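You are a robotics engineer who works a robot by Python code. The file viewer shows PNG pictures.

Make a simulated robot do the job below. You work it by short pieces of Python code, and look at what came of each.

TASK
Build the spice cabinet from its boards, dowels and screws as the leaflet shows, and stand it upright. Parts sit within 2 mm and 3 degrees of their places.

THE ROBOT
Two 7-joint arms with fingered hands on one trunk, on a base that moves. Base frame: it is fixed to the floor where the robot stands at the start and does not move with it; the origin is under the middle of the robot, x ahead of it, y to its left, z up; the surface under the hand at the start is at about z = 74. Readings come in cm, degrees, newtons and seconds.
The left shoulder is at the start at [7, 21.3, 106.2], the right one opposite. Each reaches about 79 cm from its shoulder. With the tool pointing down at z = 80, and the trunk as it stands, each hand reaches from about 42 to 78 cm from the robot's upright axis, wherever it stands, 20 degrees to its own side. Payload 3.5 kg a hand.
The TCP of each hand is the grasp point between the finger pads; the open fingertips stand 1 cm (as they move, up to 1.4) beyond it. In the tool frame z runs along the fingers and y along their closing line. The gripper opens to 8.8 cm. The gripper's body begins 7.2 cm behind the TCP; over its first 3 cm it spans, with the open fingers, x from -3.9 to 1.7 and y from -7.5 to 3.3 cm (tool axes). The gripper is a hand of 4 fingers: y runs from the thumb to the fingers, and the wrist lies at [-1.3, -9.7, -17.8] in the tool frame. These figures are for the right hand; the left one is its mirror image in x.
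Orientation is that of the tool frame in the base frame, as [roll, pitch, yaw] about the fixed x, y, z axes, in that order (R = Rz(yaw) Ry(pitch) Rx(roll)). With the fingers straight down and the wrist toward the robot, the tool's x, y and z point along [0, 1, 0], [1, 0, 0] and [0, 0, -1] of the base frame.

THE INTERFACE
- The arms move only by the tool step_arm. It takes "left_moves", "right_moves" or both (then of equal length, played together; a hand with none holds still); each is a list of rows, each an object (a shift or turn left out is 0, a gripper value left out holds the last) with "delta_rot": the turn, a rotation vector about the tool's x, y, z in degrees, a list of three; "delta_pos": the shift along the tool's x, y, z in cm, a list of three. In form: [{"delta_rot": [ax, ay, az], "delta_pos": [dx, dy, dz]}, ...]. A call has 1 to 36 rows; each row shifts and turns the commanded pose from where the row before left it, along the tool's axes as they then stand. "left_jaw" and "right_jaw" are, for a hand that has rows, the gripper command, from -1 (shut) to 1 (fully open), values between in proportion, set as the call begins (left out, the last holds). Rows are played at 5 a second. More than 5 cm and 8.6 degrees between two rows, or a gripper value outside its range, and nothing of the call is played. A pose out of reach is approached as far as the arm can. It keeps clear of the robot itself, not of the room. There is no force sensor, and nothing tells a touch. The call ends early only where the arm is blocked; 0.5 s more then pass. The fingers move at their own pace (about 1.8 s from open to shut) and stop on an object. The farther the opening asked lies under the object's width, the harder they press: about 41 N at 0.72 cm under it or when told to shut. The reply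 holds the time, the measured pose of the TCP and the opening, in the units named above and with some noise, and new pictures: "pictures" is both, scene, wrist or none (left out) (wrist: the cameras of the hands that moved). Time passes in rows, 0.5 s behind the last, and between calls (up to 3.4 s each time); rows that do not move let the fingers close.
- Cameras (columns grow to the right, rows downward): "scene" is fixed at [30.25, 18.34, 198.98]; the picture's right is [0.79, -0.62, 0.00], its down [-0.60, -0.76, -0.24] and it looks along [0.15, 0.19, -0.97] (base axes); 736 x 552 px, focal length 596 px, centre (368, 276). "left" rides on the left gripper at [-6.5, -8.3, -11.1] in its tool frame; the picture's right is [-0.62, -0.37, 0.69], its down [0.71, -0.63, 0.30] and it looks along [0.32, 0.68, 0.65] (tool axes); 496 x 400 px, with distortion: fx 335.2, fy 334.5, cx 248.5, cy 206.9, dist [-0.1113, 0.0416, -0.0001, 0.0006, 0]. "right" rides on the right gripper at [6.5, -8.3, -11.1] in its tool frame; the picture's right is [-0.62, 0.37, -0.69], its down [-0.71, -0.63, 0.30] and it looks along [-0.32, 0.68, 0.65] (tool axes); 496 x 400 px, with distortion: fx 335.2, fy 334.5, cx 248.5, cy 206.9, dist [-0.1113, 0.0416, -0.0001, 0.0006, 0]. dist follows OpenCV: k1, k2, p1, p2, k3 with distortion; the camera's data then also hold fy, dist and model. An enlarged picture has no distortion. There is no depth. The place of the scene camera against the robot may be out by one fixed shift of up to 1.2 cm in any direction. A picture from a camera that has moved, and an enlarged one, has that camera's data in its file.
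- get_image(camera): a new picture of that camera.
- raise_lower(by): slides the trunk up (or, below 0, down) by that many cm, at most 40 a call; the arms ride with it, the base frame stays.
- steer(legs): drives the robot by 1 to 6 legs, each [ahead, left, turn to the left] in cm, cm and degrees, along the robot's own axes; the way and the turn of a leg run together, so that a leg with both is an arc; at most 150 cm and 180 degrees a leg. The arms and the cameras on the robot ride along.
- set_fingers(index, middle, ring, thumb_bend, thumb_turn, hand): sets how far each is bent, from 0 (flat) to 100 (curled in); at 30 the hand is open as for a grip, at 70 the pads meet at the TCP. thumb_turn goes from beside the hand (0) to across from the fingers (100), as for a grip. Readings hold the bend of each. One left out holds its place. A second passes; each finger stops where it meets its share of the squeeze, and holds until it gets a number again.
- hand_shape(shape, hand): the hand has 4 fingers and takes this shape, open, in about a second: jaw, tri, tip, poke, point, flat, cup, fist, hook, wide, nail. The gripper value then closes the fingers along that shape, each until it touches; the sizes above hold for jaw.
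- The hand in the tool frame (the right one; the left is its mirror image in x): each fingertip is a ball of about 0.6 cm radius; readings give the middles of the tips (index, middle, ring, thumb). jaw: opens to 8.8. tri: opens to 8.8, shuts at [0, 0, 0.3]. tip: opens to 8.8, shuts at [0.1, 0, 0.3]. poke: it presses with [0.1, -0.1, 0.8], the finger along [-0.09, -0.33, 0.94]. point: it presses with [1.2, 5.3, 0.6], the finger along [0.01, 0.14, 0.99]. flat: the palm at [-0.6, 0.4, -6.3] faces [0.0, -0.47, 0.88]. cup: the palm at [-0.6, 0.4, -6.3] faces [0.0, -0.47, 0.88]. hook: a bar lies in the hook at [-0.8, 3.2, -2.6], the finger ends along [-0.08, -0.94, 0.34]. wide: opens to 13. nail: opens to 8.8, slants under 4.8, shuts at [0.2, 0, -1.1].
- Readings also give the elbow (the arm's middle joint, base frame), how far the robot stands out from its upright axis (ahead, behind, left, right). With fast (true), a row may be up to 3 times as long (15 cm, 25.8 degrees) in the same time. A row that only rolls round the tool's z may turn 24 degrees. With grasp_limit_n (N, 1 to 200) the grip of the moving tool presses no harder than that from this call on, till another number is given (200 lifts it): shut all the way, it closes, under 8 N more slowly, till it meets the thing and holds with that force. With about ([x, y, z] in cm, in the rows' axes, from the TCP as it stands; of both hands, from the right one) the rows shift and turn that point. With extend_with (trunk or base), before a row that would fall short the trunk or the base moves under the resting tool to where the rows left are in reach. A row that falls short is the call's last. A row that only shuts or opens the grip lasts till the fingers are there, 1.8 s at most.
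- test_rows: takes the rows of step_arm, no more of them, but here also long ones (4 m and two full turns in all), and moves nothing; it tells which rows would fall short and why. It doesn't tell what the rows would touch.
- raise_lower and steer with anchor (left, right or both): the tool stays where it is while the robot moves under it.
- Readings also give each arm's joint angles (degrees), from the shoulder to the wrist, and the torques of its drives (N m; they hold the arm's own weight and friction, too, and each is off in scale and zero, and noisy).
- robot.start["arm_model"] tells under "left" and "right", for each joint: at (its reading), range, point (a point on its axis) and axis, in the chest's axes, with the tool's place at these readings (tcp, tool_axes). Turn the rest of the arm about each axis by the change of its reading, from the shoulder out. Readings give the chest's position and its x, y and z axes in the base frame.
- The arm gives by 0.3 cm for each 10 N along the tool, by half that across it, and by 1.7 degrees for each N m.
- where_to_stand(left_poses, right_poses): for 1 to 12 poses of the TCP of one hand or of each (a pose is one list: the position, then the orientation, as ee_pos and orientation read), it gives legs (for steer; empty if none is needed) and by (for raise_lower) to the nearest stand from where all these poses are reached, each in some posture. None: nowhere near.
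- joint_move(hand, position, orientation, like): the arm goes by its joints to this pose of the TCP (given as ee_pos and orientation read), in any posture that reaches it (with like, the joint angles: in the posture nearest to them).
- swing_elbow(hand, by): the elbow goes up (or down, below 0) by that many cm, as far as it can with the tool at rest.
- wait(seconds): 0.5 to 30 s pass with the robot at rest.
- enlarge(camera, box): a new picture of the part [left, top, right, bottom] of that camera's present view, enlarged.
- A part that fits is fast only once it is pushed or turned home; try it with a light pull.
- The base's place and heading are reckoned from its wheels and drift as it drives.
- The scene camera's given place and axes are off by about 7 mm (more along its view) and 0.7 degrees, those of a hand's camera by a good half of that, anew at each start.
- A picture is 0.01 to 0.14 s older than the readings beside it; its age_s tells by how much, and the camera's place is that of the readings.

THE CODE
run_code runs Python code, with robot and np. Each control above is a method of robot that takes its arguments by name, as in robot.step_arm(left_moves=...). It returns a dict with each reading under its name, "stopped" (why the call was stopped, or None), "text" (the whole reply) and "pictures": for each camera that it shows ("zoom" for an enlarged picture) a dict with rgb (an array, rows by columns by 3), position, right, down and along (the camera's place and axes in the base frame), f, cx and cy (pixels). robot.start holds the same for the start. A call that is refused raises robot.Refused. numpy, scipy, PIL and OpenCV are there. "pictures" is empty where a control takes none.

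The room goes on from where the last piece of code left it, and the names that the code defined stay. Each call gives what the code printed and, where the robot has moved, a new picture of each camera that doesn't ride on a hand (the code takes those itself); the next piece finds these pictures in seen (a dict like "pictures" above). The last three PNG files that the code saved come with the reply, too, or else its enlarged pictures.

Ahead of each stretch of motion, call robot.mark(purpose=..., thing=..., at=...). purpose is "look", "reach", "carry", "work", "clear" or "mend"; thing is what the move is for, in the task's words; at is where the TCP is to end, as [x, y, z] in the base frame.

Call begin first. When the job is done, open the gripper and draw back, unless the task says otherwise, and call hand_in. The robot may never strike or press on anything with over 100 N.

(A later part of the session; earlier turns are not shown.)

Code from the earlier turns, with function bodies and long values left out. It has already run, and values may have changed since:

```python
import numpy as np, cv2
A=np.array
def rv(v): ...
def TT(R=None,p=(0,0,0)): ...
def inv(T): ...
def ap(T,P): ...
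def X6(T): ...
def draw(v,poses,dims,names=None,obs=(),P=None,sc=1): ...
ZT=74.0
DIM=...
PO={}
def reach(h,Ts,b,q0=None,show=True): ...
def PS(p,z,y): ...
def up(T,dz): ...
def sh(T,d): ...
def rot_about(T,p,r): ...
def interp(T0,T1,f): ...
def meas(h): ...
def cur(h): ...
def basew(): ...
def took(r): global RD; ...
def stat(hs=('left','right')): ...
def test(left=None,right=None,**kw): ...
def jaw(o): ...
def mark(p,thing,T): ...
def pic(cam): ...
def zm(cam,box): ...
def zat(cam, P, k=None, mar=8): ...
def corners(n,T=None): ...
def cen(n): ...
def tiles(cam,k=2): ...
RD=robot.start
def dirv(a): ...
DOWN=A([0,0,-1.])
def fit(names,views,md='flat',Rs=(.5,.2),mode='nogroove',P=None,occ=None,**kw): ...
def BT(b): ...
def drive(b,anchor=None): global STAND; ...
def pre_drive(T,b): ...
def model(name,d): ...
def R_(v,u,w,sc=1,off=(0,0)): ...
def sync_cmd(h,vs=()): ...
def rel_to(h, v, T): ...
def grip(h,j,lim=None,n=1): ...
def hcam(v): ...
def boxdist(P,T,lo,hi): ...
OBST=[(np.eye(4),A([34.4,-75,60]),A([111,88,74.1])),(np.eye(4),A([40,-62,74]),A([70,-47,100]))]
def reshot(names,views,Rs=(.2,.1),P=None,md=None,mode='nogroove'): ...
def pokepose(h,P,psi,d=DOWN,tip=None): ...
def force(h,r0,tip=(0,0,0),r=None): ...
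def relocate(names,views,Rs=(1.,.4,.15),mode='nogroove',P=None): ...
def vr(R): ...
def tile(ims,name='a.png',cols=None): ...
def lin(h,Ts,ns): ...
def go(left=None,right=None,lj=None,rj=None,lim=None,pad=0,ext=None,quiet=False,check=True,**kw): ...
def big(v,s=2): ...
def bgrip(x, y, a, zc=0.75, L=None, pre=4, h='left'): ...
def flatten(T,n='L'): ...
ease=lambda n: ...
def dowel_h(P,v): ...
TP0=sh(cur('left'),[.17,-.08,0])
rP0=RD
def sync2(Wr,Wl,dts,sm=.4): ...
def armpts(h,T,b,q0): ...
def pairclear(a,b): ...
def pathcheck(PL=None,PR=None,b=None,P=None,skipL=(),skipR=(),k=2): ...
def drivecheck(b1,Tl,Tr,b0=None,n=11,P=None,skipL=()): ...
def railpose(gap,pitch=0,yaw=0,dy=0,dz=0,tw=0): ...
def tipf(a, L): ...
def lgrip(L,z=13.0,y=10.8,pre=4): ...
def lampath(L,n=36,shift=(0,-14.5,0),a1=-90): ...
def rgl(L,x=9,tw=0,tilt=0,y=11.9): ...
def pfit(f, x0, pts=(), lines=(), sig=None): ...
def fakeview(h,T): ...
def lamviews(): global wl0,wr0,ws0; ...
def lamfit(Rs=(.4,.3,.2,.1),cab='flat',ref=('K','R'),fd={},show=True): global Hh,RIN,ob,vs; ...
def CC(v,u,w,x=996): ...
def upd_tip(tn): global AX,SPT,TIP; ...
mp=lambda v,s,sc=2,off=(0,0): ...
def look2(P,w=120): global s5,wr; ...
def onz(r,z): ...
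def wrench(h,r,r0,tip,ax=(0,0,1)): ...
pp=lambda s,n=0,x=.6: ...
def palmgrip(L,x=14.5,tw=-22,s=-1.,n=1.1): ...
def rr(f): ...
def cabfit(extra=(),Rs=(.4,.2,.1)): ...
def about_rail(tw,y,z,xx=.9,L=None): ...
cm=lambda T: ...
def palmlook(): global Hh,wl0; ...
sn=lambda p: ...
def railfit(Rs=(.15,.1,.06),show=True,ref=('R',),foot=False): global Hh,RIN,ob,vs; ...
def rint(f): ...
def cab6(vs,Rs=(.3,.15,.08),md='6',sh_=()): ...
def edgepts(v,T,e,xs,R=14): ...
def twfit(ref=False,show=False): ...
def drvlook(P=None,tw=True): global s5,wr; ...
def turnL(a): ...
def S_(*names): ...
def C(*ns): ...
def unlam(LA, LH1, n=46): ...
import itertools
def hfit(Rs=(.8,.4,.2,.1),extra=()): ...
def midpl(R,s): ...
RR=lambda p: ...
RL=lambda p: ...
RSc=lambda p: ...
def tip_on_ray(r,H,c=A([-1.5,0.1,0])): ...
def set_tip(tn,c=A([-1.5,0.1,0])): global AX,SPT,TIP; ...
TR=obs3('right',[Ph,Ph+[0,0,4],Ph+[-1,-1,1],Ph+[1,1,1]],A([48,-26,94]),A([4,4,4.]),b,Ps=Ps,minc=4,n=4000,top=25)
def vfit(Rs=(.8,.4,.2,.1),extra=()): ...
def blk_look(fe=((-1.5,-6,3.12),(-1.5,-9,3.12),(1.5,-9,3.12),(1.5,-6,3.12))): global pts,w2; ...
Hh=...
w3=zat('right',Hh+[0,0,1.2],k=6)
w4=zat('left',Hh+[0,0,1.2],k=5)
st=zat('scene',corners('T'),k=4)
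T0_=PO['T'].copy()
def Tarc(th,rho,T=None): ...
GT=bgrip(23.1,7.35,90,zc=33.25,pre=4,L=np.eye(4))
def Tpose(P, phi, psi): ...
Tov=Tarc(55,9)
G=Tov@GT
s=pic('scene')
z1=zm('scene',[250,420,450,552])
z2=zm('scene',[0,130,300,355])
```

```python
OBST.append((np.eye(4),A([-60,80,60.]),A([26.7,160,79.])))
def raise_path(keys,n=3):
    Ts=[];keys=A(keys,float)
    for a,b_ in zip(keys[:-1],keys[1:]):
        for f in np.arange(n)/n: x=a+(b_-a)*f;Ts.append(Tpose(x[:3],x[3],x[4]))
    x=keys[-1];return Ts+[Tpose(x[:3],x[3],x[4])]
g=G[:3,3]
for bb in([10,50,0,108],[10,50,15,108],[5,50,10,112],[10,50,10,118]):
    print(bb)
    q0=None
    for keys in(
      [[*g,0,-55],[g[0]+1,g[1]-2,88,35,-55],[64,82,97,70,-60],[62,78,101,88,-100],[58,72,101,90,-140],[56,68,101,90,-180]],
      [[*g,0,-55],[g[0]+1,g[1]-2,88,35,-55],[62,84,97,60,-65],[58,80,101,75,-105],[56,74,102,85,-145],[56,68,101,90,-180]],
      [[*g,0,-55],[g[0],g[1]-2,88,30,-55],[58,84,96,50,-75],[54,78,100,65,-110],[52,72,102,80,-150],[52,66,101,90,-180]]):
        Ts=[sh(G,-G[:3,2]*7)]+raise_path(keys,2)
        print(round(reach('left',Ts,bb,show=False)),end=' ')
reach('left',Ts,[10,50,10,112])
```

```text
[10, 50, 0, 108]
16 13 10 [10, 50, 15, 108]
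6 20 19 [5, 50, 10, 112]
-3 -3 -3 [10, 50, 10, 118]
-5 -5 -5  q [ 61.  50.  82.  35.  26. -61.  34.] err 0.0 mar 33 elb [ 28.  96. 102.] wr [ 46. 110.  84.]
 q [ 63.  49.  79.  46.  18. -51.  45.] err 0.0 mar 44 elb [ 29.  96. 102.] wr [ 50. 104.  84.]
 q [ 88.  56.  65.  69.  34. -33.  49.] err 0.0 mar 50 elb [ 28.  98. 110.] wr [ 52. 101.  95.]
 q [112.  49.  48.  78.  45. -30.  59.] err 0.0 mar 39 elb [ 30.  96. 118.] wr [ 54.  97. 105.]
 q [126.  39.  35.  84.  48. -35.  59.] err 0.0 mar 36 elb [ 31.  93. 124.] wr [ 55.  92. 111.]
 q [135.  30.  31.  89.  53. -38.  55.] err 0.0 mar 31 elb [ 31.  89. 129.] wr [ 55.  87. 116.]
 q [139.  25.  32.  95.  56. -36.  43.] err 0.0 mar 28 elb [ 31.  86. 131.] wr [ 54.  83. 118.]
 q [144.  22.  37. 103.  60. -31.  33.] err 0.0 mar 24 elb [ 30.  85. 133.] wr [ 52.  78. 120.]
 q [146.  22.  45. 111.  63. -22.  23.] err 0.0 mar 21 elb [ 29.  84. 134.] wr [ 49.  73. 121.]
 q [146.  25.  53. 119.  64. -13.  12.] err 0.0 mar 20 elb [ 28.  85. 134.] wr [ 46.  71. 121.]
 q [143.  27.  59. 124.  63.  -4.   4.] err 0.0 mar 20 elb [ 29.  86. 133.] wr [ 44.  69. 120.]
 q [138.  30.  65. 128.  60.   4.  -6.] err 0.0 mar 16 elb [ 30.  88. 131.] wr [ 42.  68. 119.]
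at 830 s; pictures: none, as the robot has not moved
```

```python
TH,RHO=56,8.6
def turnposes(f,psl=(-15,-30),psr=(65,55),gap=.72):
    T=Tarc(TH*f,RHO)
    pl=ap(T,[14-9.5,14+gap,33.25]);pr=ap(T,[14+9.5,-gap,33.25]);pl[2]=pr[2]=ZT+.3
    return pokepose('left',pl,psl[0]+(psl[1]-psl[0])*f),pokepose('right',pr,psr[0]+(psr[1]-psr[0])*f),T
Tov=Tarc(TH,RHO);G=Tov@GT;g=G[:3,3];print(cen('T'),ap(Tov,[14,7,33.25]),corners('T',Tov)[::2].round(1),ap(G,[[2.3,0,.9],[0,0,.9]]).round(1))
keys=[[*g,0,-TH],[g[0],g[1]-2,88,30,-TH],[60,84,96,52,-72],[57,78,100,68,-108],[57,72,102,82,-150],[58,66,101,90,-180]]
for bb in([12,50,10,108],[14,50,5,108],[14,52,15,108],[14,52,10,104],[14,52,10,110]):
    TP=[turnposes(f) for f in(0,.5,1)]
    print(bb,round(reach('left',[x[0] for x in TP],bb,show=False)),round(reach('right',[x[1] for x in TP],bb,show=False)),round(reach('left',[sh(G,-G[:3,2]*7)]+raise_path(keys,2),bb,show=False)))
bT=[14,52,10,110]
reach('left',[x[0] for x in TP],bT);reach('right',[x[1] for x in TP],bT)
for f in np.linspace(0,1,6):
    a,c,T=turnposes(f);A1=armpts('left',a,bT,[80,30,50,50,0,-20,-40]);A2=armpts('right',c,bT,[90,20,50,60,0,0,-90])
    print(round(f,1),'pair %.1f'%pairclear(A1,A2),'blk %.1f'%(boxdist(A2[0],PO['blk'],model('blk',DIM)['lo'],model('blk',DIM)['hi']+[0,0,1.5])-A2[1]).min(),'board-blk %.1f'%boxdist(corners('T',T),PO['blk'],model('blk',DIM)['lo'],model('blk',DIM)['hi']).min())
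```

```text
[63.0843036  75.93001513 74.73455114] [66.87546347 83.05962189 74.73455114] [[68.1 68.8 75.5]
 [79.7 76.6 75.5]
 [54.1 89.5 75.5]
 [65.7 97.3 75.5]] [[60.7 88.8 74.6]
 [62.6 90.1 74.7]]
[12, 50, 10, 108] 32 10 19
[14, 50, 5, 108] 54 4 15
[14, 52, 15, 108] 38 21 19
[14, 52, 10, 104] 56 15 15
[14, 52, 10, 110] 45 14 19
 q [ 72.  48.  78.  78.   6.   2. -90.] err 0.0 mar 66 elb [ 34.  98. 103.] wr [59. 91. 88.]
 q [ 78.  38.  66.  62.   1. -12. -84.] err 0.0 mar 60 elb [ 38.  94. 104.] wr [63. 91. 88.]
 q [ 79.  27.  59.  47.  -4. -24. -80.] err 0.0 mar 45 elb [ 42.  90. 103.] wr [67. 90. 88.]
 q [ 66.  28.  77. 108.   8.  29. -99.] err 0.0 mar 36 elb [51. 25. 98.] wr [50. 53. 88.]
 q [ 69.   8.  73.  96.   8.  39. -88.] err 0.0 mar 31 elb [52. 36. 99.] wr [47. 63. 88.]
 q [ 58.  -9.  89.  69.  13.  36. -99.] err 0.0 mar 14 elb [48. 44. 95.] wr [49. 72. 88.]
0.0 pair 7.5 blk 0.8 board-blk 2.4
0.2 pair 6.1 blk 0.0 board-blk 2.1
0.4 pair 5.2 blk 0.0 board-blk 2.6
0.6 pair 5.2 blk 0.8 board-blk 5.7
0.8 pair 5.0 blk 2.3 board-blk 9.9
1.0 pair 5.0 blk 3.2 board-blk 14.3
at 830 s; pictures: none, as the robot has not moved
```

```python
def turnposes(f,psl=(-15,-30),psr=(75,55),gap=.72):
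    T=Tarc(TH*f,RHO)
    pl=ap(T,[14-9.5,14+gap,33.25]);pr=ap(T,[14+8,-gap,33.25]);pl[2]=pr[2]=ZT+.3
    return pokepose('left',pl,psl[0]+(psl[1]-psl[0])*f),pokepose('right',pr,psr[0]+(psr[1]-psr[0])*f),T
bT=[14,53,15,110]
for f in np.linspace(0,1,6):
    a,c,T=turnposes(f);A1=armpts('left',a,bT,[80,30,50,50,0,-20,-40]);A2=armpts('right',c,bT,[90,20,50,60,0,0,-90])
    d_=boxdist(A2[0],PO['blk'],model('blk',DIM)['lo'],model('blk',DIM)['hi']+[0,0,1.5])-A2[1]
    print(round(f,1),'pair %.1f'%pairclear(A1,A2),'blk %.1f'%d_.min(),ap(inv(c),A2[0][d_.argmin()]).round(1),A2[1][d_.argmin()],round(A1[2]),round(A2[2]))
print(round(reach('left',[sh(G,-G[:3,2]*7)]+raise_path(keys,2),bT,show=False)))
a,c,_=turnposes(0)
a0=sh(a,[0,1.2,9]);c0=sh(c,[0,-1.2,29]);al,cl=pre_drive(a0,bT),pre_drive(c0,bT);print(al[:3,3],cl[:3,3])
Tl,Tr=cur('left'),cur('right')
Wr=[sh(Tr,[-1,-1,12]),up(interp(Tr,cl,.45),16),cl];Wl=[sh(interp(Tl,al,.45),[0,3,3]),up(interp(Tl,al,.9),1),al]
PR,PL=sync2(Wr,Wl,[.7,1,1]);pathcheck(PL,PR);print(drivecheck(bT,al,cl))
test(left=PL,right=PR)
```

```text
0.0 pair 6.9 blk 2.5 [  6.5  -8.3 -11.6] 2.8 54 37
0.2 pair 5.5 blk 2.1 [-0.  -3.5 -5. ] 2.2 51 38
0.4 pair 4.6 blk 1.8 [-0.  -3.5 -5. ] 2.2 48 39
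0.6 pair 4.4 blk 2.2 [ 0.  -3.5 -5. ] 2.2 45 34
0.8 pair 3.9 blk 2.5 [  6.5  -8.3 -11.6] 2.8 41 30
1.0 pair 3.8 blk 2.7 [  6.5  -8.3 -11.6] 2.8 33 24
21
[66.72594279  7.48650176 84.06031845] [ 44.41246283  -4.05970198 104.06031845]
margin L [45, 51, 57, 59, 60, 61, 61, 60, 60]
margin R [42, 38, 36, 34, 34, 31, 26, 24, 23]
world L [2, 3, 5, 5, 5, 5, 5, 6, 6]
world R [4, 6, 10, 7, 7, 7, 5, 3, 3]
pair [21, 24, 27, 25, 23, 21, 17, 14, 14]
[[ 6  8  8  7  7  7  7  8  6  6  7]
 [ 3  4  7 11 11 10  9 10 14 19 24]
 [ 1  3  5  7  8 10 11 12 13 14 14]]
2.5754679398184512
16 rows: every row is in reach
left fingertips at the last pose, as now bent (base frame): [[64.0, 18.8, 83.8], [63.2, 20.7, 87.6], [63.3, 22.2, 87.9], [62.7, 19.4, 87.2]]
right fingertips at the last pose, as now bent (base frame): [[45.3, 7.4, 105.2], [46.6, 6.9, 105.0], [47.9, 6.3, 105.2], [42.7, 0.6, 102.7]]
at 830 s; pictures: scene
```

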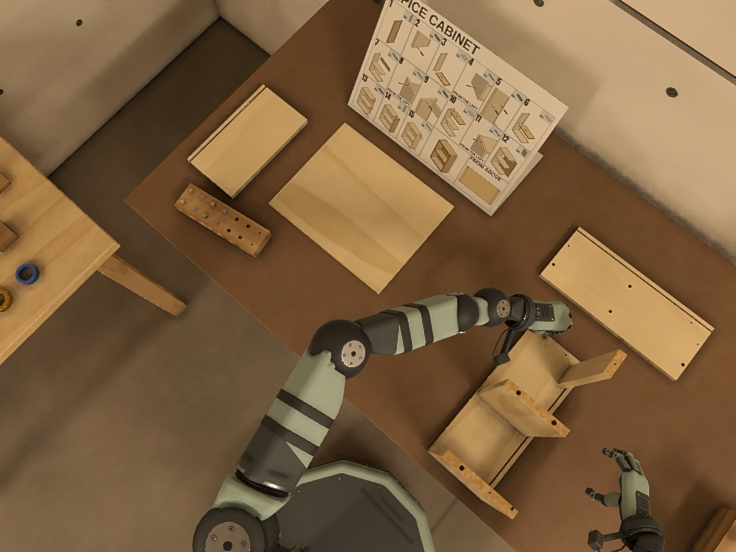

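```python
cl=up(cl,2);Wr=[sh(Tr,[-1,-1,12]),up(interp(Tr,cl,.45),16),cl]
PR,PL=sync2(Wr,Wl,[.7,1,1])
mark('reach','top board',a)
go(left=PL,right=PR,rj=jaw(2))
took(robot.hand_shape(shape='poke',hand='right'))
drive(bT[:3]);stat()
vs=tiles('left')+tiles('right');ob=relocate(['T','K','blk'],vs,Rs=(2,1.,.4,.15),mode='sil')
tile([big(draw(pic('left'),PO,DIM)),big(draw(pic('right'),PO,DIM))],'a.png')
```

```text
left t 835 p [66.93  7.46 84.12] dp [ 0.2  -0.03  0.06] dr [0.09 0.36 0.08] open 0.03 q [101, 40, 50, 84, 3, 1, -69] elb [ 35.  33. 113.]
right t 835 p [ 44.71  -3.97 105.97] dp [ 0.3   0.09 -0.09] dr [ 0.09  0.22 -0.51] open 1.91 q [127, 40, 75, 121, 30, -5, -53] elb [ 25. -44. 124.]
base [ 14.4  52.8  15.  110. ]
left t 840 p [72.8  85.   83.98] dp [-0.09  0.23 -0.08] dr [-0.06  0.27  0.29] open 0.03 q [101, 40, 50, 84, 3, 1, -69] elb [ 35.  99. 112.]
right t 840 p [ 55.85  66.92 106.14] dp [0.24 0.39 0.08] dr [ 0.04  0.34 -0.21] open 0.0 q [127, 40, 75, 121, 30, -5, -52] elb [ 50.  24. 124.]
edges 168 med 0.005 p90 0.025 | pts 0 med 0.000 max 0.000
stand 15 shift at work [-0.13  0.32 -0.  ] yaw 0.12 [0.15 0.06 0.1 ]
at 840 s; pictures: scene, a.png
```

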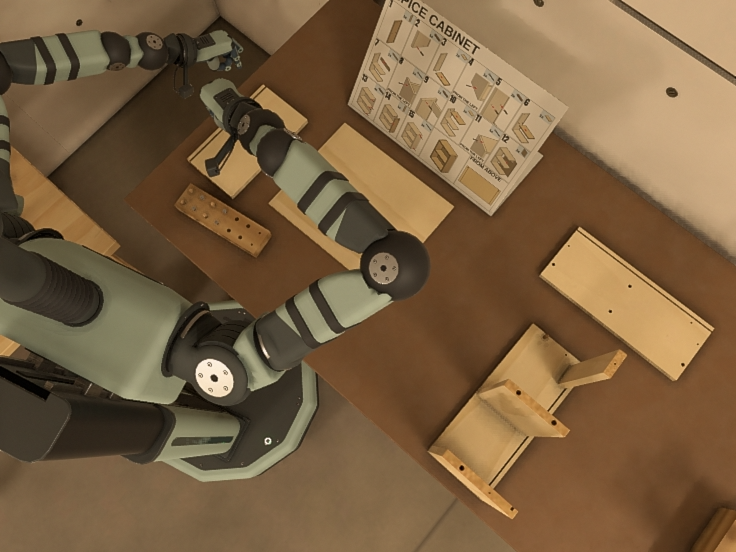

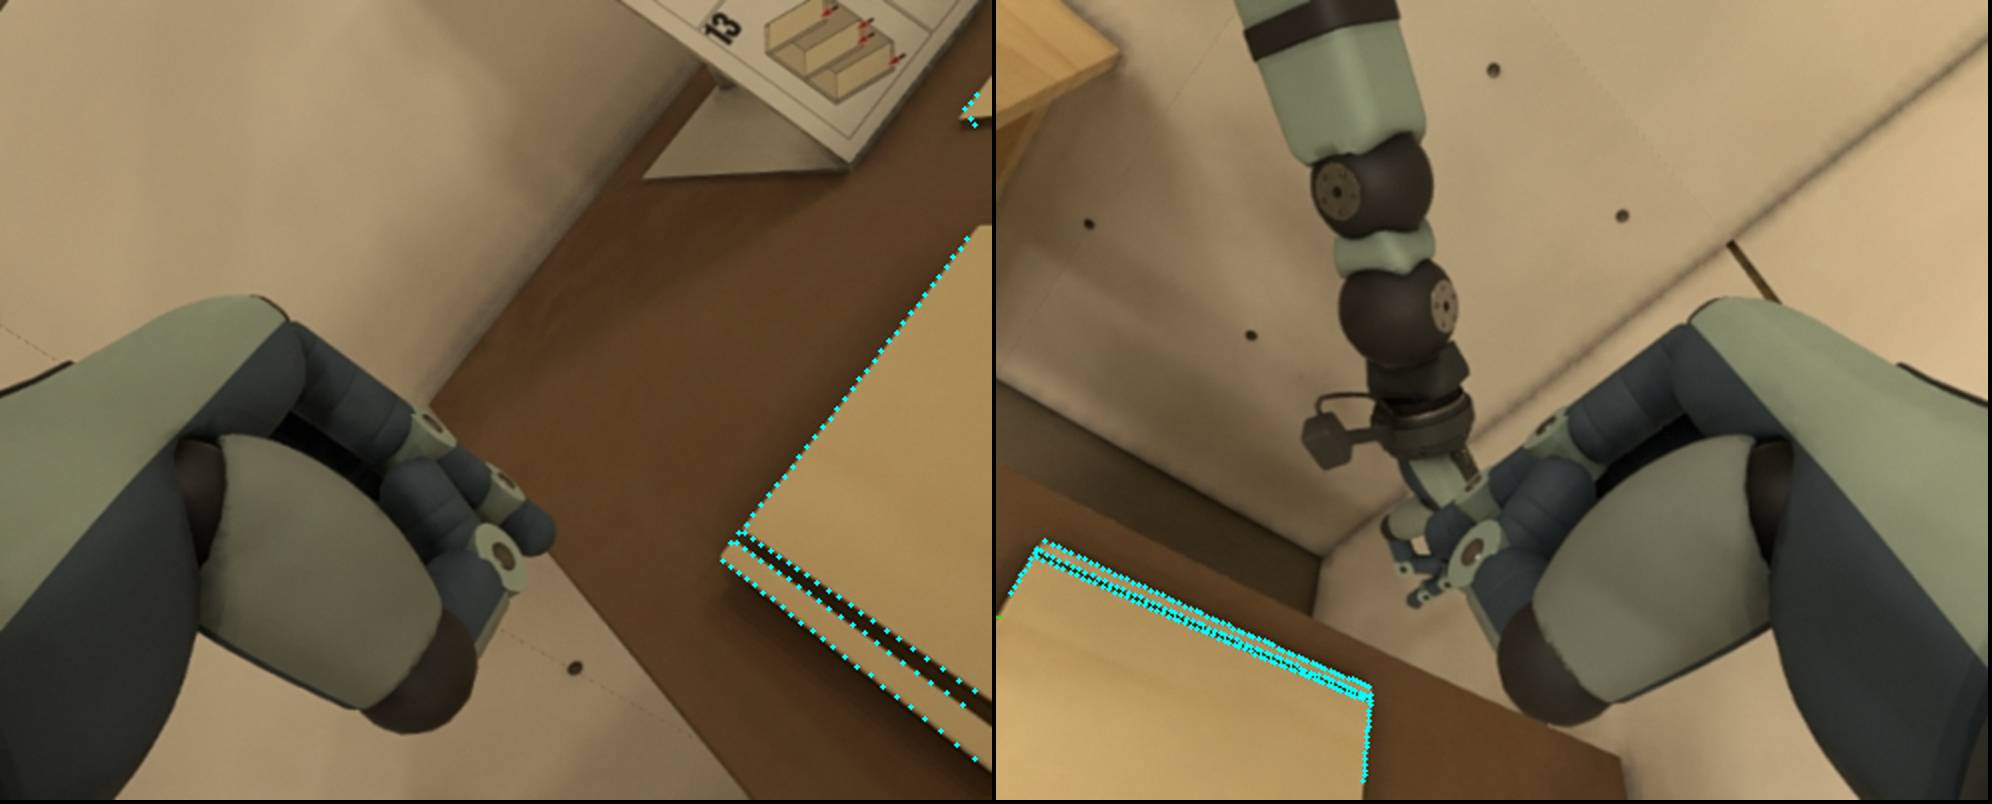

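```python
sync_cmd('left',vs);sync_cmd('right',vs)
a,c,_=turnposes(0,gap=1.3)
PR,PL=sync2([up(c,9),up(c,2.5),up(c,.1)],[up(a,7),up(a,2.5),up(a,.1)],[1,.5,.45]);pathcheck(PL,PR,skipL=('T',),skipR=('T',),k=3)
go(left=PL,right=PR)
vl,vR=tiles('left'),tiles('right');reshot(['T','K','blk'],vl+vR,mode='sil')
for h,v in(('left',vl[0]),('right',vR[0])): print(h,ap(inv(T0_)@hcam(v),RD[h+'_fingertips'][0]).round(2),(hcam(v)[:3,3]-cur(h)[:3,3]).round(2))
tile([big(draw(pic('left'),PO,DIM)),big(draw(pic('right'),PO,DIM))],'a.png')
```

```text
margin L [61, 62, 60, 57, 56]
margin R [24, 21, 28, 34, 36]
world L [8, 6, 4, 0, -1]
world R [25, 15, 5, 0, -1]
pair [14, 8, 7, 8, 8]
left t 843 p [72.5  84.49 75.2 ] dp [0.03 0.05 0.04] dr [ 0.26 -0.03  0.08] open 0.03 q [88, 34, 48, 74, -8, 2, -72] elb [ 36.  97. 107.]
right t 843 p [55.25 67.47 75.3 ] dp [0.04 0.04 0.14] dr [-0.1  -0.25  0.07] open 0.0 q [83, 33, 56, 110, -4, 16, -95] elb [ 55.  27. 105.]
edges 324 med 0.006 p90 0.019 | pts 0 med 0.000 max 0.000
left [ 4.68 15.29 32.95] [-0.01  0.04  0.02]
right [22.18 -1.35 32.89] [-0.01  0.1   0.18]
at 843 s; pictures: scene, a.png
```

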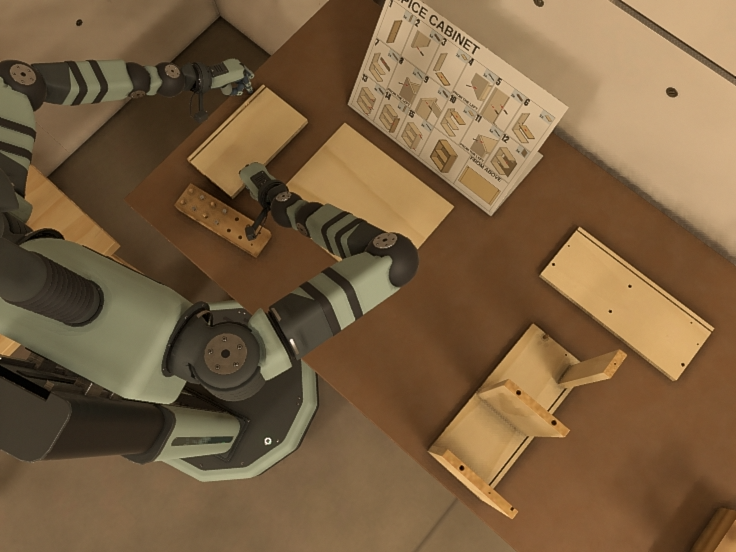

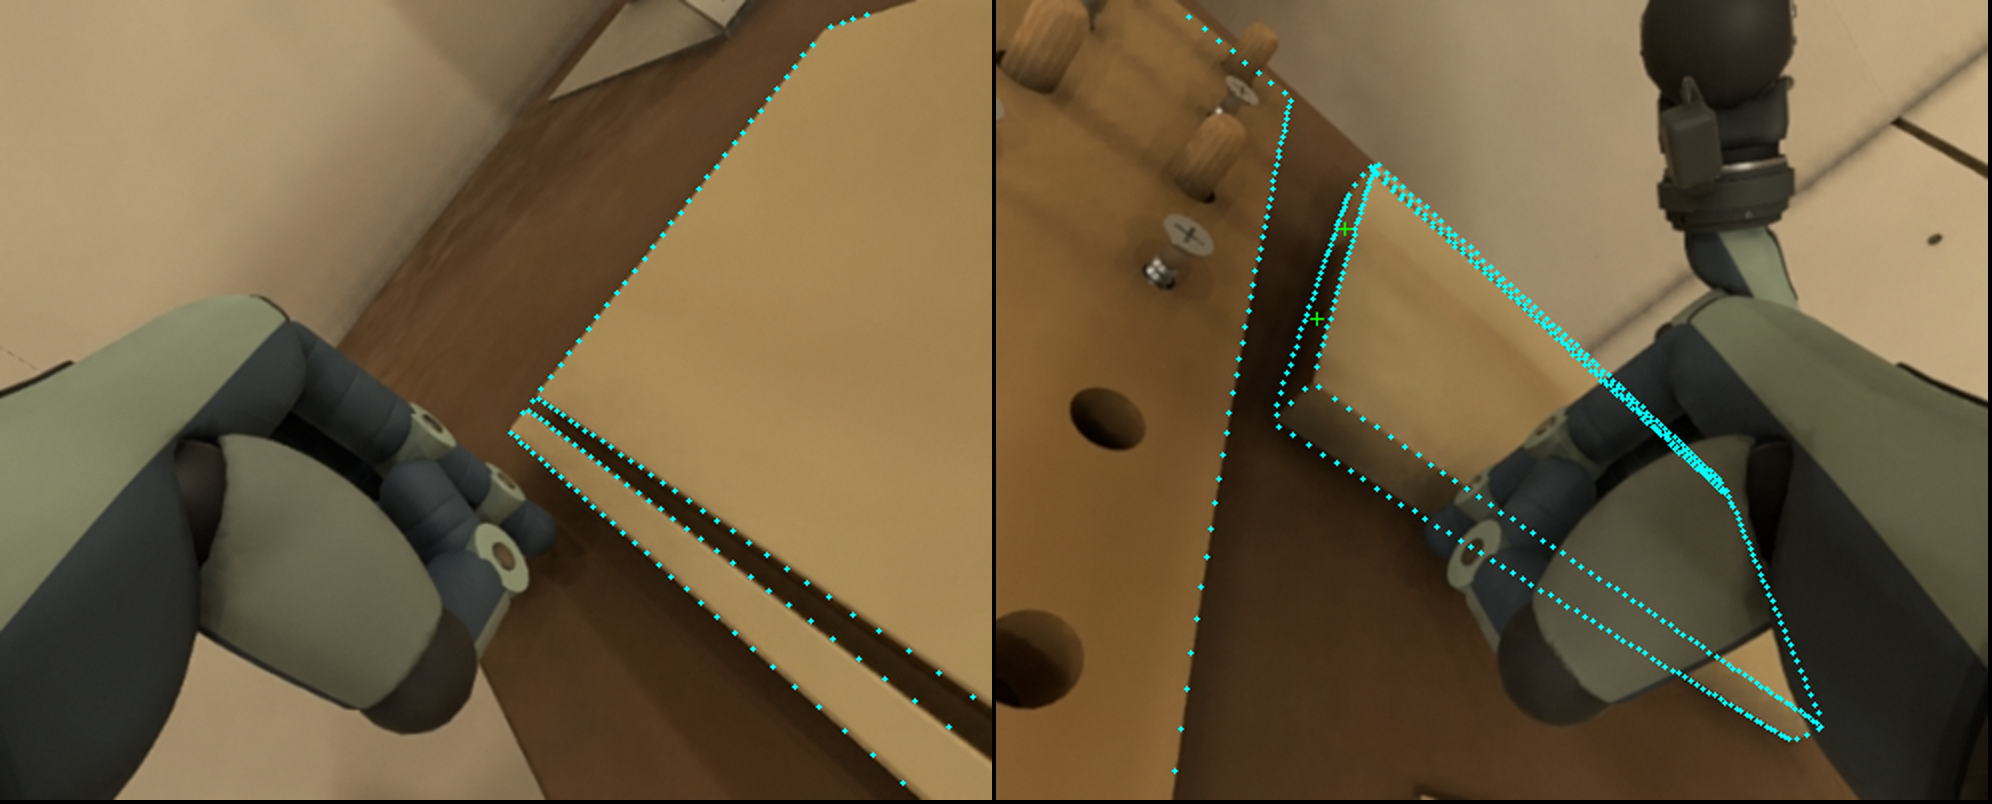

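```python
def turnrows(f0,f1,n):
    X=[turnposes(f0+(f1-f0)*f,gap=.7) for f in ease(n)]
    return A([up(x[0],-.15) for x in X]),A([up(x[1],-.25) for x in X])
PL,PR=turnrows(0,.75,13)
PL=A(list(lin('left',[PL[0]],[2]))+list(PL[1:]));PR=A(list(lin('right',[PR[0]],[2]))+list(PR[1:]))
mark('carry','top board (swing its end over the table edge)',turnposes(1)[1])
go(left=PL,right=PR)
PO['T']=Tarc(TH*.75,RHO);Te=PO['T'].copy();st=zat('scene',corners('T'),k=3.5);vl=tiles('left')
fit(['T'],[st]+vl,md='flat',Rs=(1.,.5,.2,.1),mode='sil');print(X6(inv(Te)@PO['T']).round(2),cen('T'))
tile([draw(st,PO,DIM,['T'],sc=1.3),big(draw(pic('left'),PO,DIM,['T']))],'a.png')
```

```text
left t 846 p [77.56 81.4  74.85] dp [ 0.13  0.12 -0.06] dr [-0.01  0.28  0.31] open 0.03 q [82, 21, 50, 48, -9, -18, -71] elb [ 40.  91. 104.]
right t 846 p [54.25 81.08 74.79] dp [-0.02 -0.   -0.02] dr [-0.07 -0.03  0.07] open 0.0 q [76, 8, 67, 93, 6, 38, -78] elb [ 54.  41. 101.]
edges 253 med 0.011 p90 0.065 | pts 0 med 0.000 max 0.000
[-0.22  0.28  0.    0.    0.   -0.53] [65.51579188 81.69326082 74.73455114]
at 846 s; pictures: scene, a.png
```

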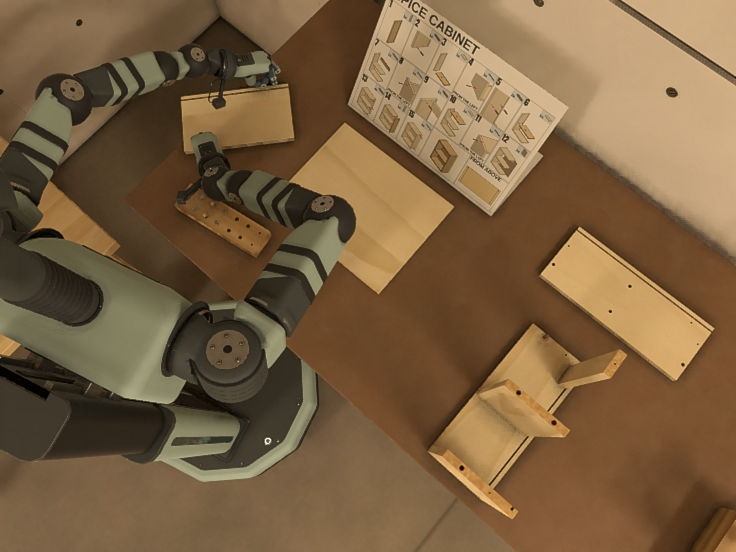

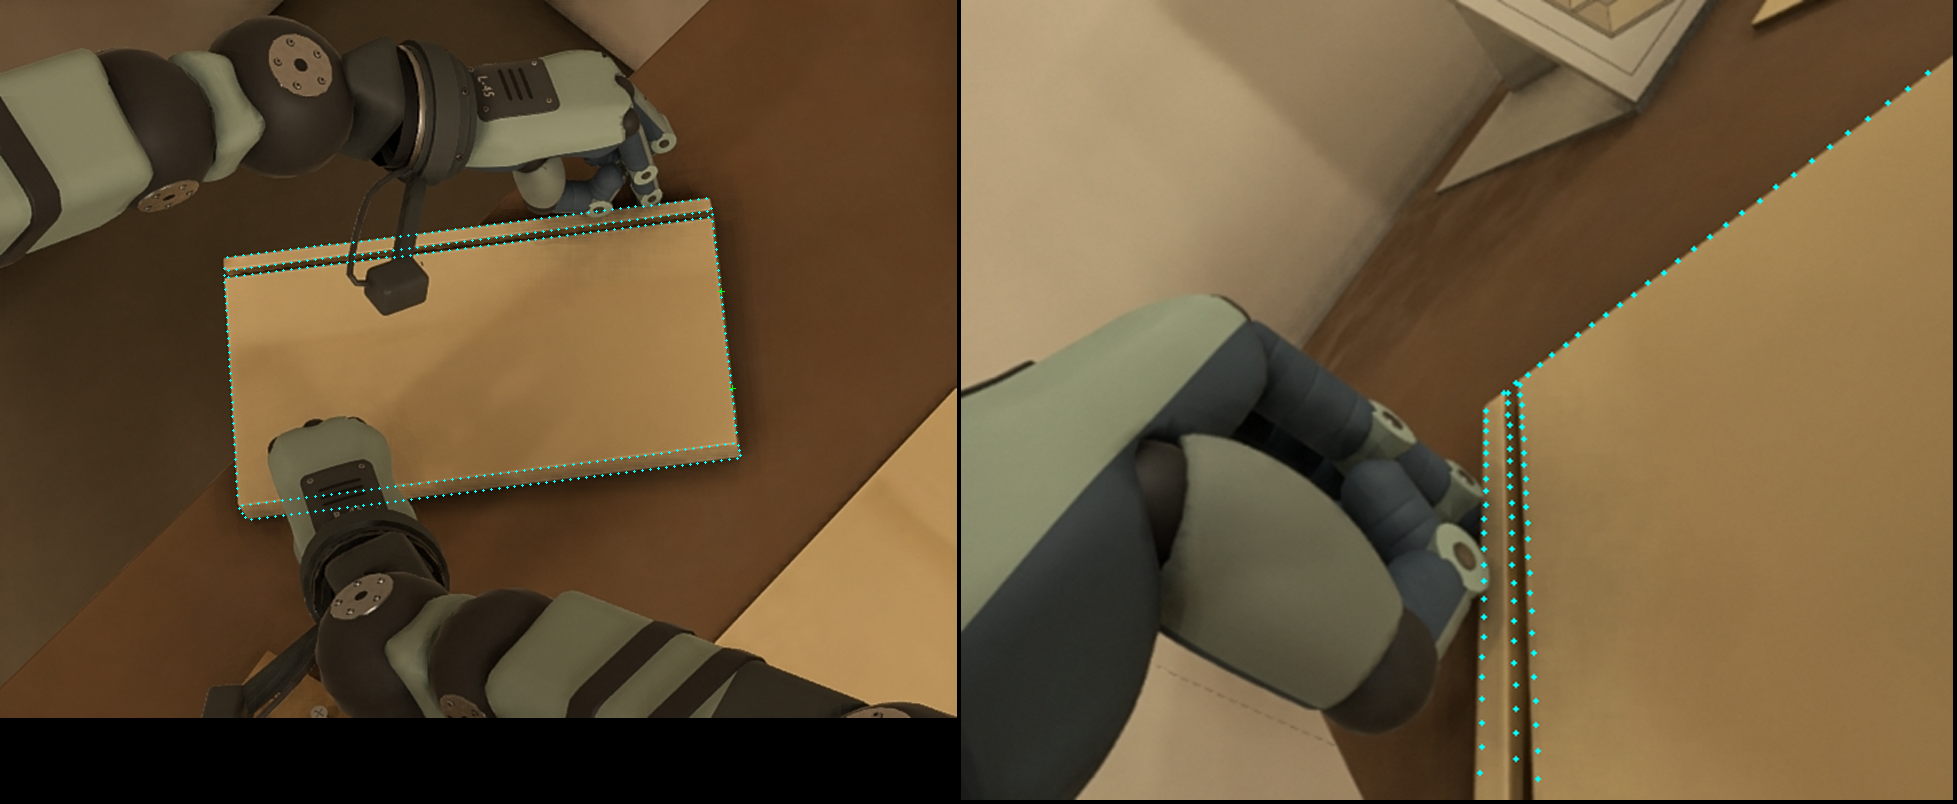

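```python
print([onz(R_(st,*p,1.3),ZT).round(2) for p in((0,690),(230,466),(480,225),(630,80))])
PL,PR=turnrows(.75,1,7)
T1=Tarc(TH,RHO);ny=T1[:3,1]
go(left=PL,right=PR,quiet=True)
mark('clear','top board',up(PL[-1],8))
Wl=[sh(PL[-1],ny*.6+[0,0,.6]),sh(PL[-1],ny*1+[0,0,3]),sh(PL[-1],ny*2+[-3,3,9])]
Wr=[sh(PR[-1],-ny*.6+[0,0,.6]),sh(PR[-1],-ny*1+[0,0,4]),sh(PR[-1],[-1,-14,14])]
PR2,PL2=sync2(Wr,Wl,[.25,.3,.8]);go(left=PL2,right=PR2)
took(robot.hand_shape(shape='jaw',hand='left'))
PO['T']=T1.copy();st=zat('scene',corners('T'),k=3.5)
fit(['T'],[st],md='flat',Rs=(1.,.5,.2,.1),mode='sil');print(X6(inv(T1)@PO['T']).round(2),cen('T'))
Tov=PO['T'].copy();G=Tov@GT;print(ap(G,[[2.3,0,.9],[0,0,.9]]).round(1))
tile([draw(st,PO,DIM,['T'],sc=1.3,P=ap(G,[[2.3,0,.9],[-.5,0,.9]]))],'a.png')
```

```text
[array([37.04, 87.46, 73.98]), array([53.04, 87.49, 73.98]), array([71.15, 87.44, 73.98]), array([82.46, 87.42, 73.98])]
left t 851 p [77.11 83.98 83.85] dp [-0.07  0.14 -0.06] dr [ 0.01  0.28 -0.24] open 0.03 q [95, 27, 46, 57, -7, -25, -69] elb [ 39.  94. 111.]
right t 851 p [55.04 71.3  88.69] dp [-0.03  0.15 -0.12] dr [-0.15  0.03 -0.03] open 0.0 q [89, 28, 85, 124, 40, 43, -53] elb [ 56.  31. 109.]
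edges 207 med 0.011 p90 0.027 | pts 0 med 0.000 max 0.000
[-0.22  0.27  0.    0.    0.   -1.03] [66.94353545 82.99447129 74.73455114]
[[60.6 88.6 74.6]
 [62.5 89.9 74.7]]
at 853 s; pictures: scene, a.png
```

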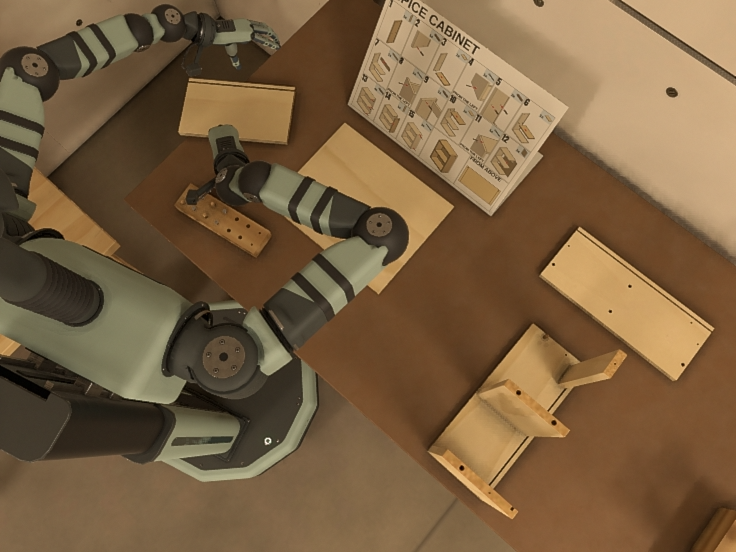

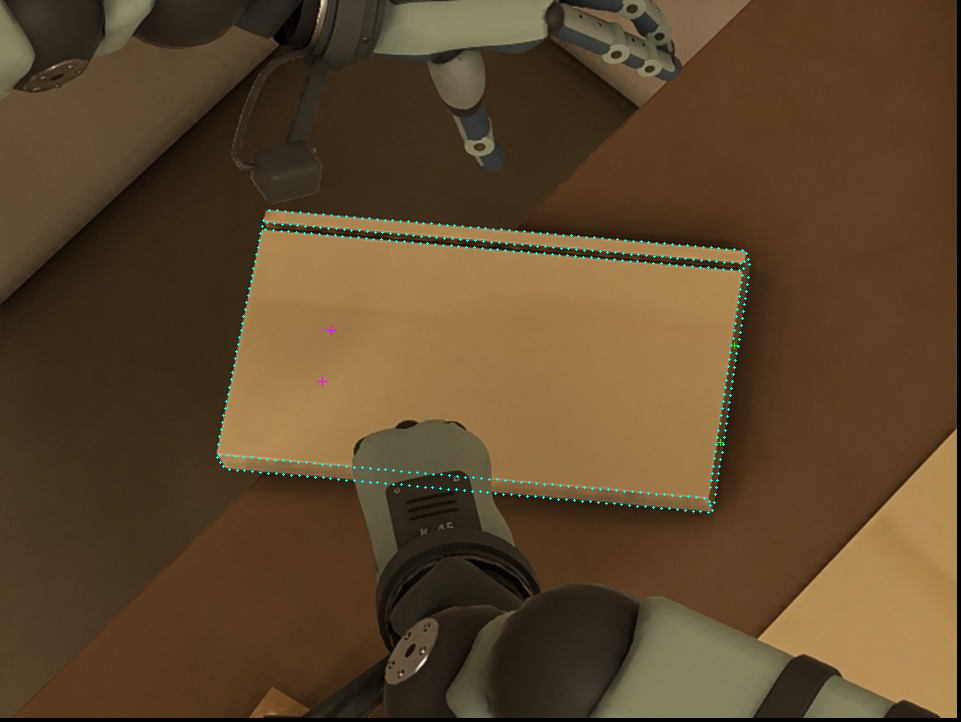

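```python
b=basew();Tl,Tr=cur('left'),cur('right');Gpre=sh(G,-G[:3,2]*7)
RP=BT(b)@PS([42,-22,106],DOWN,dirv(30))
Wl=[TT(interp(Tl,Gpre,.3)[:3,:3],[71,93,85]),TT(interp(Tl,Gpre,.75)[:3,:3],[61,100,81]),sh(Gpre,-G[:3,2]*1.5+[0,0,.8]),Gpre]
Wr=[up(interp(Tr,RP,.3),1),interp(Tr,RP,.75),RP,RP]
PR,PL=sync2(Wr,Wl,[.9,1.2,.8,.4]);print(len(PL));pathcheck(PL,PR);test(left=PL,right=PR)
LV=PO['L'].copy();GF=LV@GT;Hd=ap(LV,[26.5,3.5,33.25])
TRo=sh(TR,[-3,1.5,0])
for bb in([10,-12,0,110],[12,-20,0,110],[8,-10,-10,110],[13,-12,-10,110],[13,-5,-15,110],[13,-14,0,118]):
    print(bb,round(reach('left',[sh(GF,[2,18,6]),up(GF,3),GF],bb,show=False)),[round(reach('left',[pokepose('left',Hd+[0,0,z],ps) for z in(2,-3)],bb,show=False)) for ps in(0,-30)],round(reach('right',[TRo],bb,show=False)))
```

```text
26
margin L [50, 54, 54, 53, 52, 53, 53, 53, 54, 58, 62, 63, 64, 64]
margin R [20, 17, 14, 12, 10, 9, 9, 10, 12, 14, 16, 15, 14, 14]
world L [6, 7, 8, 8, 8, 6, 4, 3, 4, 4, 5, 5, 4, 4]
world R [10, 12, 14, 16, 18, 20, 20, 19, 19, 18, 18, 18, 18, 18]
pair [8, 12, 17, 23, 28, 32, 36, 39, 42, 45, 47, 49, 49, 48]
26 rows: every row is in reach
left fingertips at the last pose, as now bent (base frame): [[41.2, 105.4, 69.8], [40.3, 104.3, 69.7], [39.1, 103.5, 69.6], [40.3, 104.6, 79.7]]
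right fingertips at the last pose, as now bent (base frame): [[51.5, 52.3, 106.0], [52.4, 51.7, 110.0], [53.3, 50.7, 110.7], [51.2, 52.5, 109.5]]
[10, -12, 0, 110] 31 [32, 44] 17
[12, -20, 0, 110] 29 [31, 40] 14
[8, -10, -10, 110] 26 [28, 40] 29
[13, -12, -10, 110] 20 [21, 27] 18
[13, -5, -15, 110] 18 [21, 24] 24
[13, -14, 0, 118] 34 [30, 36] 21
at 855 s; pictures: scene
```

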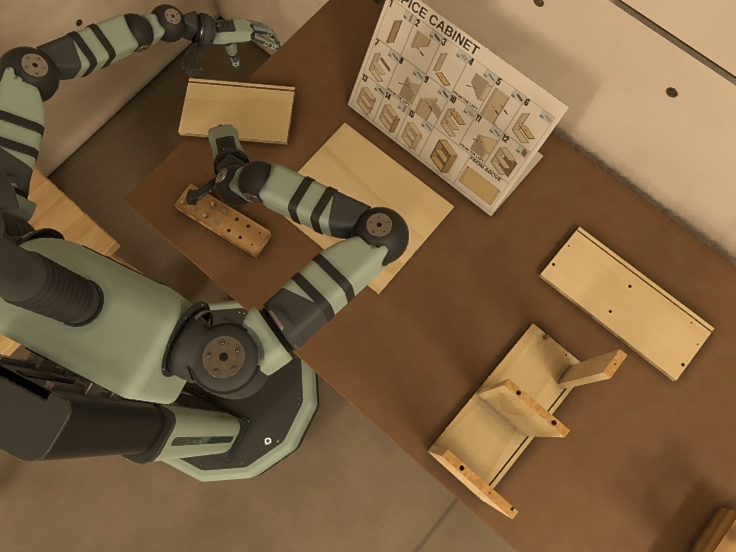

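```python
RP=BT(b)@PS([49,-22,106],DOWN,dirv(30));Wr=[sh(interp(Tr,RP,.3),[2,0,1]),interp(Tr,RP,.75),RP,RP]
PR,PL=sync2(Wr,Wl,[.8,1.1,.7,.4])
mark('reach','top board (overhanging end)',G)
go(left=PL,right=PR,lj=jaw(4.5))
vl=tiles('left');reshot(['T','K'],vl,mode='sil',Rs=(.5,.2,.1));Hh=hcam(vl[0])
print(ap(inv(Tov)@Hh,RD['left_fingertips']).round(2),vr(inv(G)[:3,:3]@Hh[:3,:3]).round(2),ap(inv(G),Hh[:3,3]).round(2))
tile([big(draw(pic('left'),PO,DIM,['T','K']))],'a.png')
```

```text
left t 862 p [58.06 96.36 74.66] dp [ 0.07 -0.02 -0.07] dr [ 0.13  0.34 -0.33] open 4.51 q [62, 59, 88, 63, 31, -45, 34] elb [ 24. 103. 102.]
right t 862 p [ 67.16  44.49 106.25] dp [-0.03 -0.03  0.25] dr [-0.07 -0.07  0.  ] open 0.0 q [132, 58, 80, 109, 71, -14, -61] elb [ 46.  16. 121.]
edges 439 med 0.009 p90 0.029 | pts 1 med 0.007 max 0.050
[[29.94  8.08 36.14]
 [29.96  6.68 36.08]
 [30.27  5.35 36.28]
 [30.04  7.27 30.42]] [-0.38  0.1  -0.23] [-0.1   0.02 -7.16]
at 862 s; pictures: scene, a.png
```

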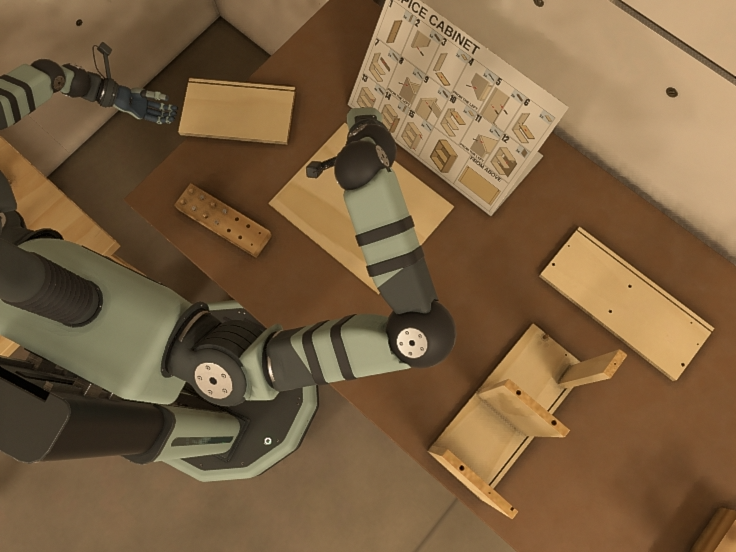

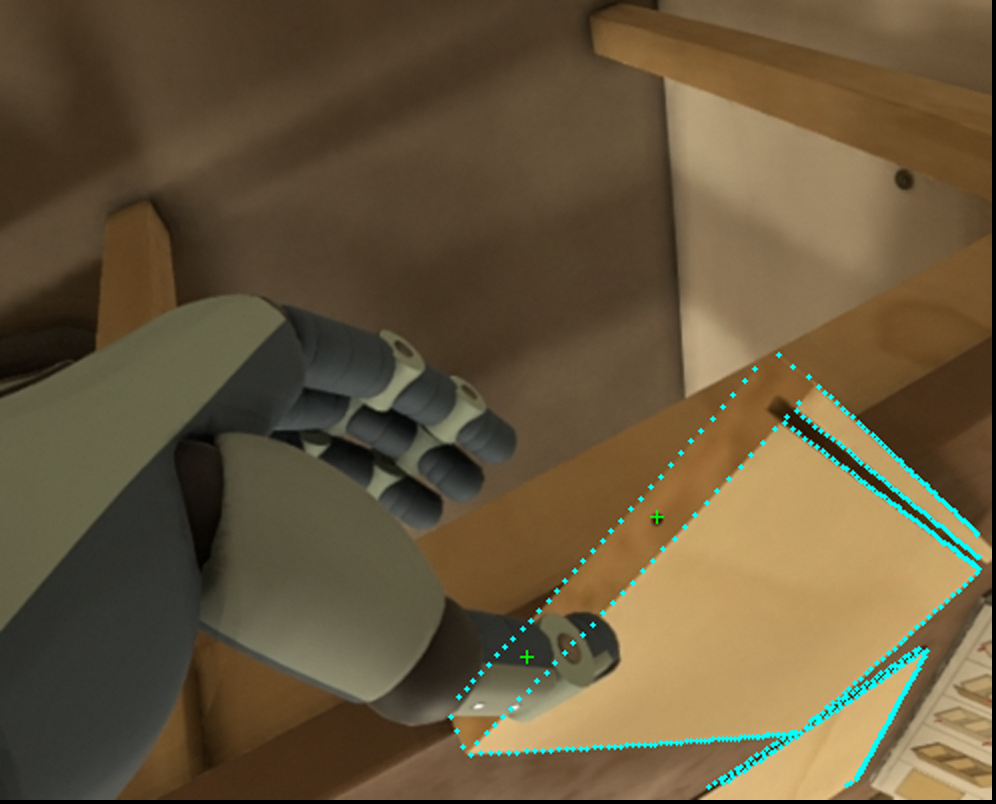

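```python
Gc=rel_to('left',vl[0],G);r0=RD
go(left=[(Gc,9)],quiet=True);print(force('left',r0));grip('left',-1,22,n=7)
def Tfit(n='T',Rs=(.6,.3,.15,.1),md='6',extra=()):
    global vs,Hh
    vs=tiles('left')+[zat('scene',corners(n),mar=15)]+list(extra);P0=PO[n].copy()
    fit([n],vs,md=md,Rs=Rs,mode='sil');Hh=hcam(vs[0])
    print('moved',X6(inv(P0)@PO[n]).round(2),'hand vs plan',X6(inv(GT)@inv(PO[n])@Hh).round(2),'low %.2f'%(corners(n)[:,2].min()-ZT))
    tile([big(draw(pic('left'),PO,DIM,[n])),draw(vs[4],PO,DIM,[n],sc=1.3)],'a.png')
Tfit();print(force('left',r0))
```

```text
[ 0.7 -0.8 -0.1]
left open 0.78 [[-0.24, 0.88, 0.27], [0.9, 0.91, 0.32], [2.44, 0.72, 0.1], [-0.06, -1.33, 0.22]] [67.0, 68.0, 69.0, 63.0, 100.0]
edges 405 med 0.007 p90 0.029 | pts 1 med 0.005 max 0.041
moved [-0.02  0.57 -0.24  0.97  0.01 -0.07] hand vs plan [-0.05  0.09  0.04  0.02 -0.3   1.53] low 0.01
[ 0.6 -1.1  1.5]
at 867 s; pictures: scene, a.png
```

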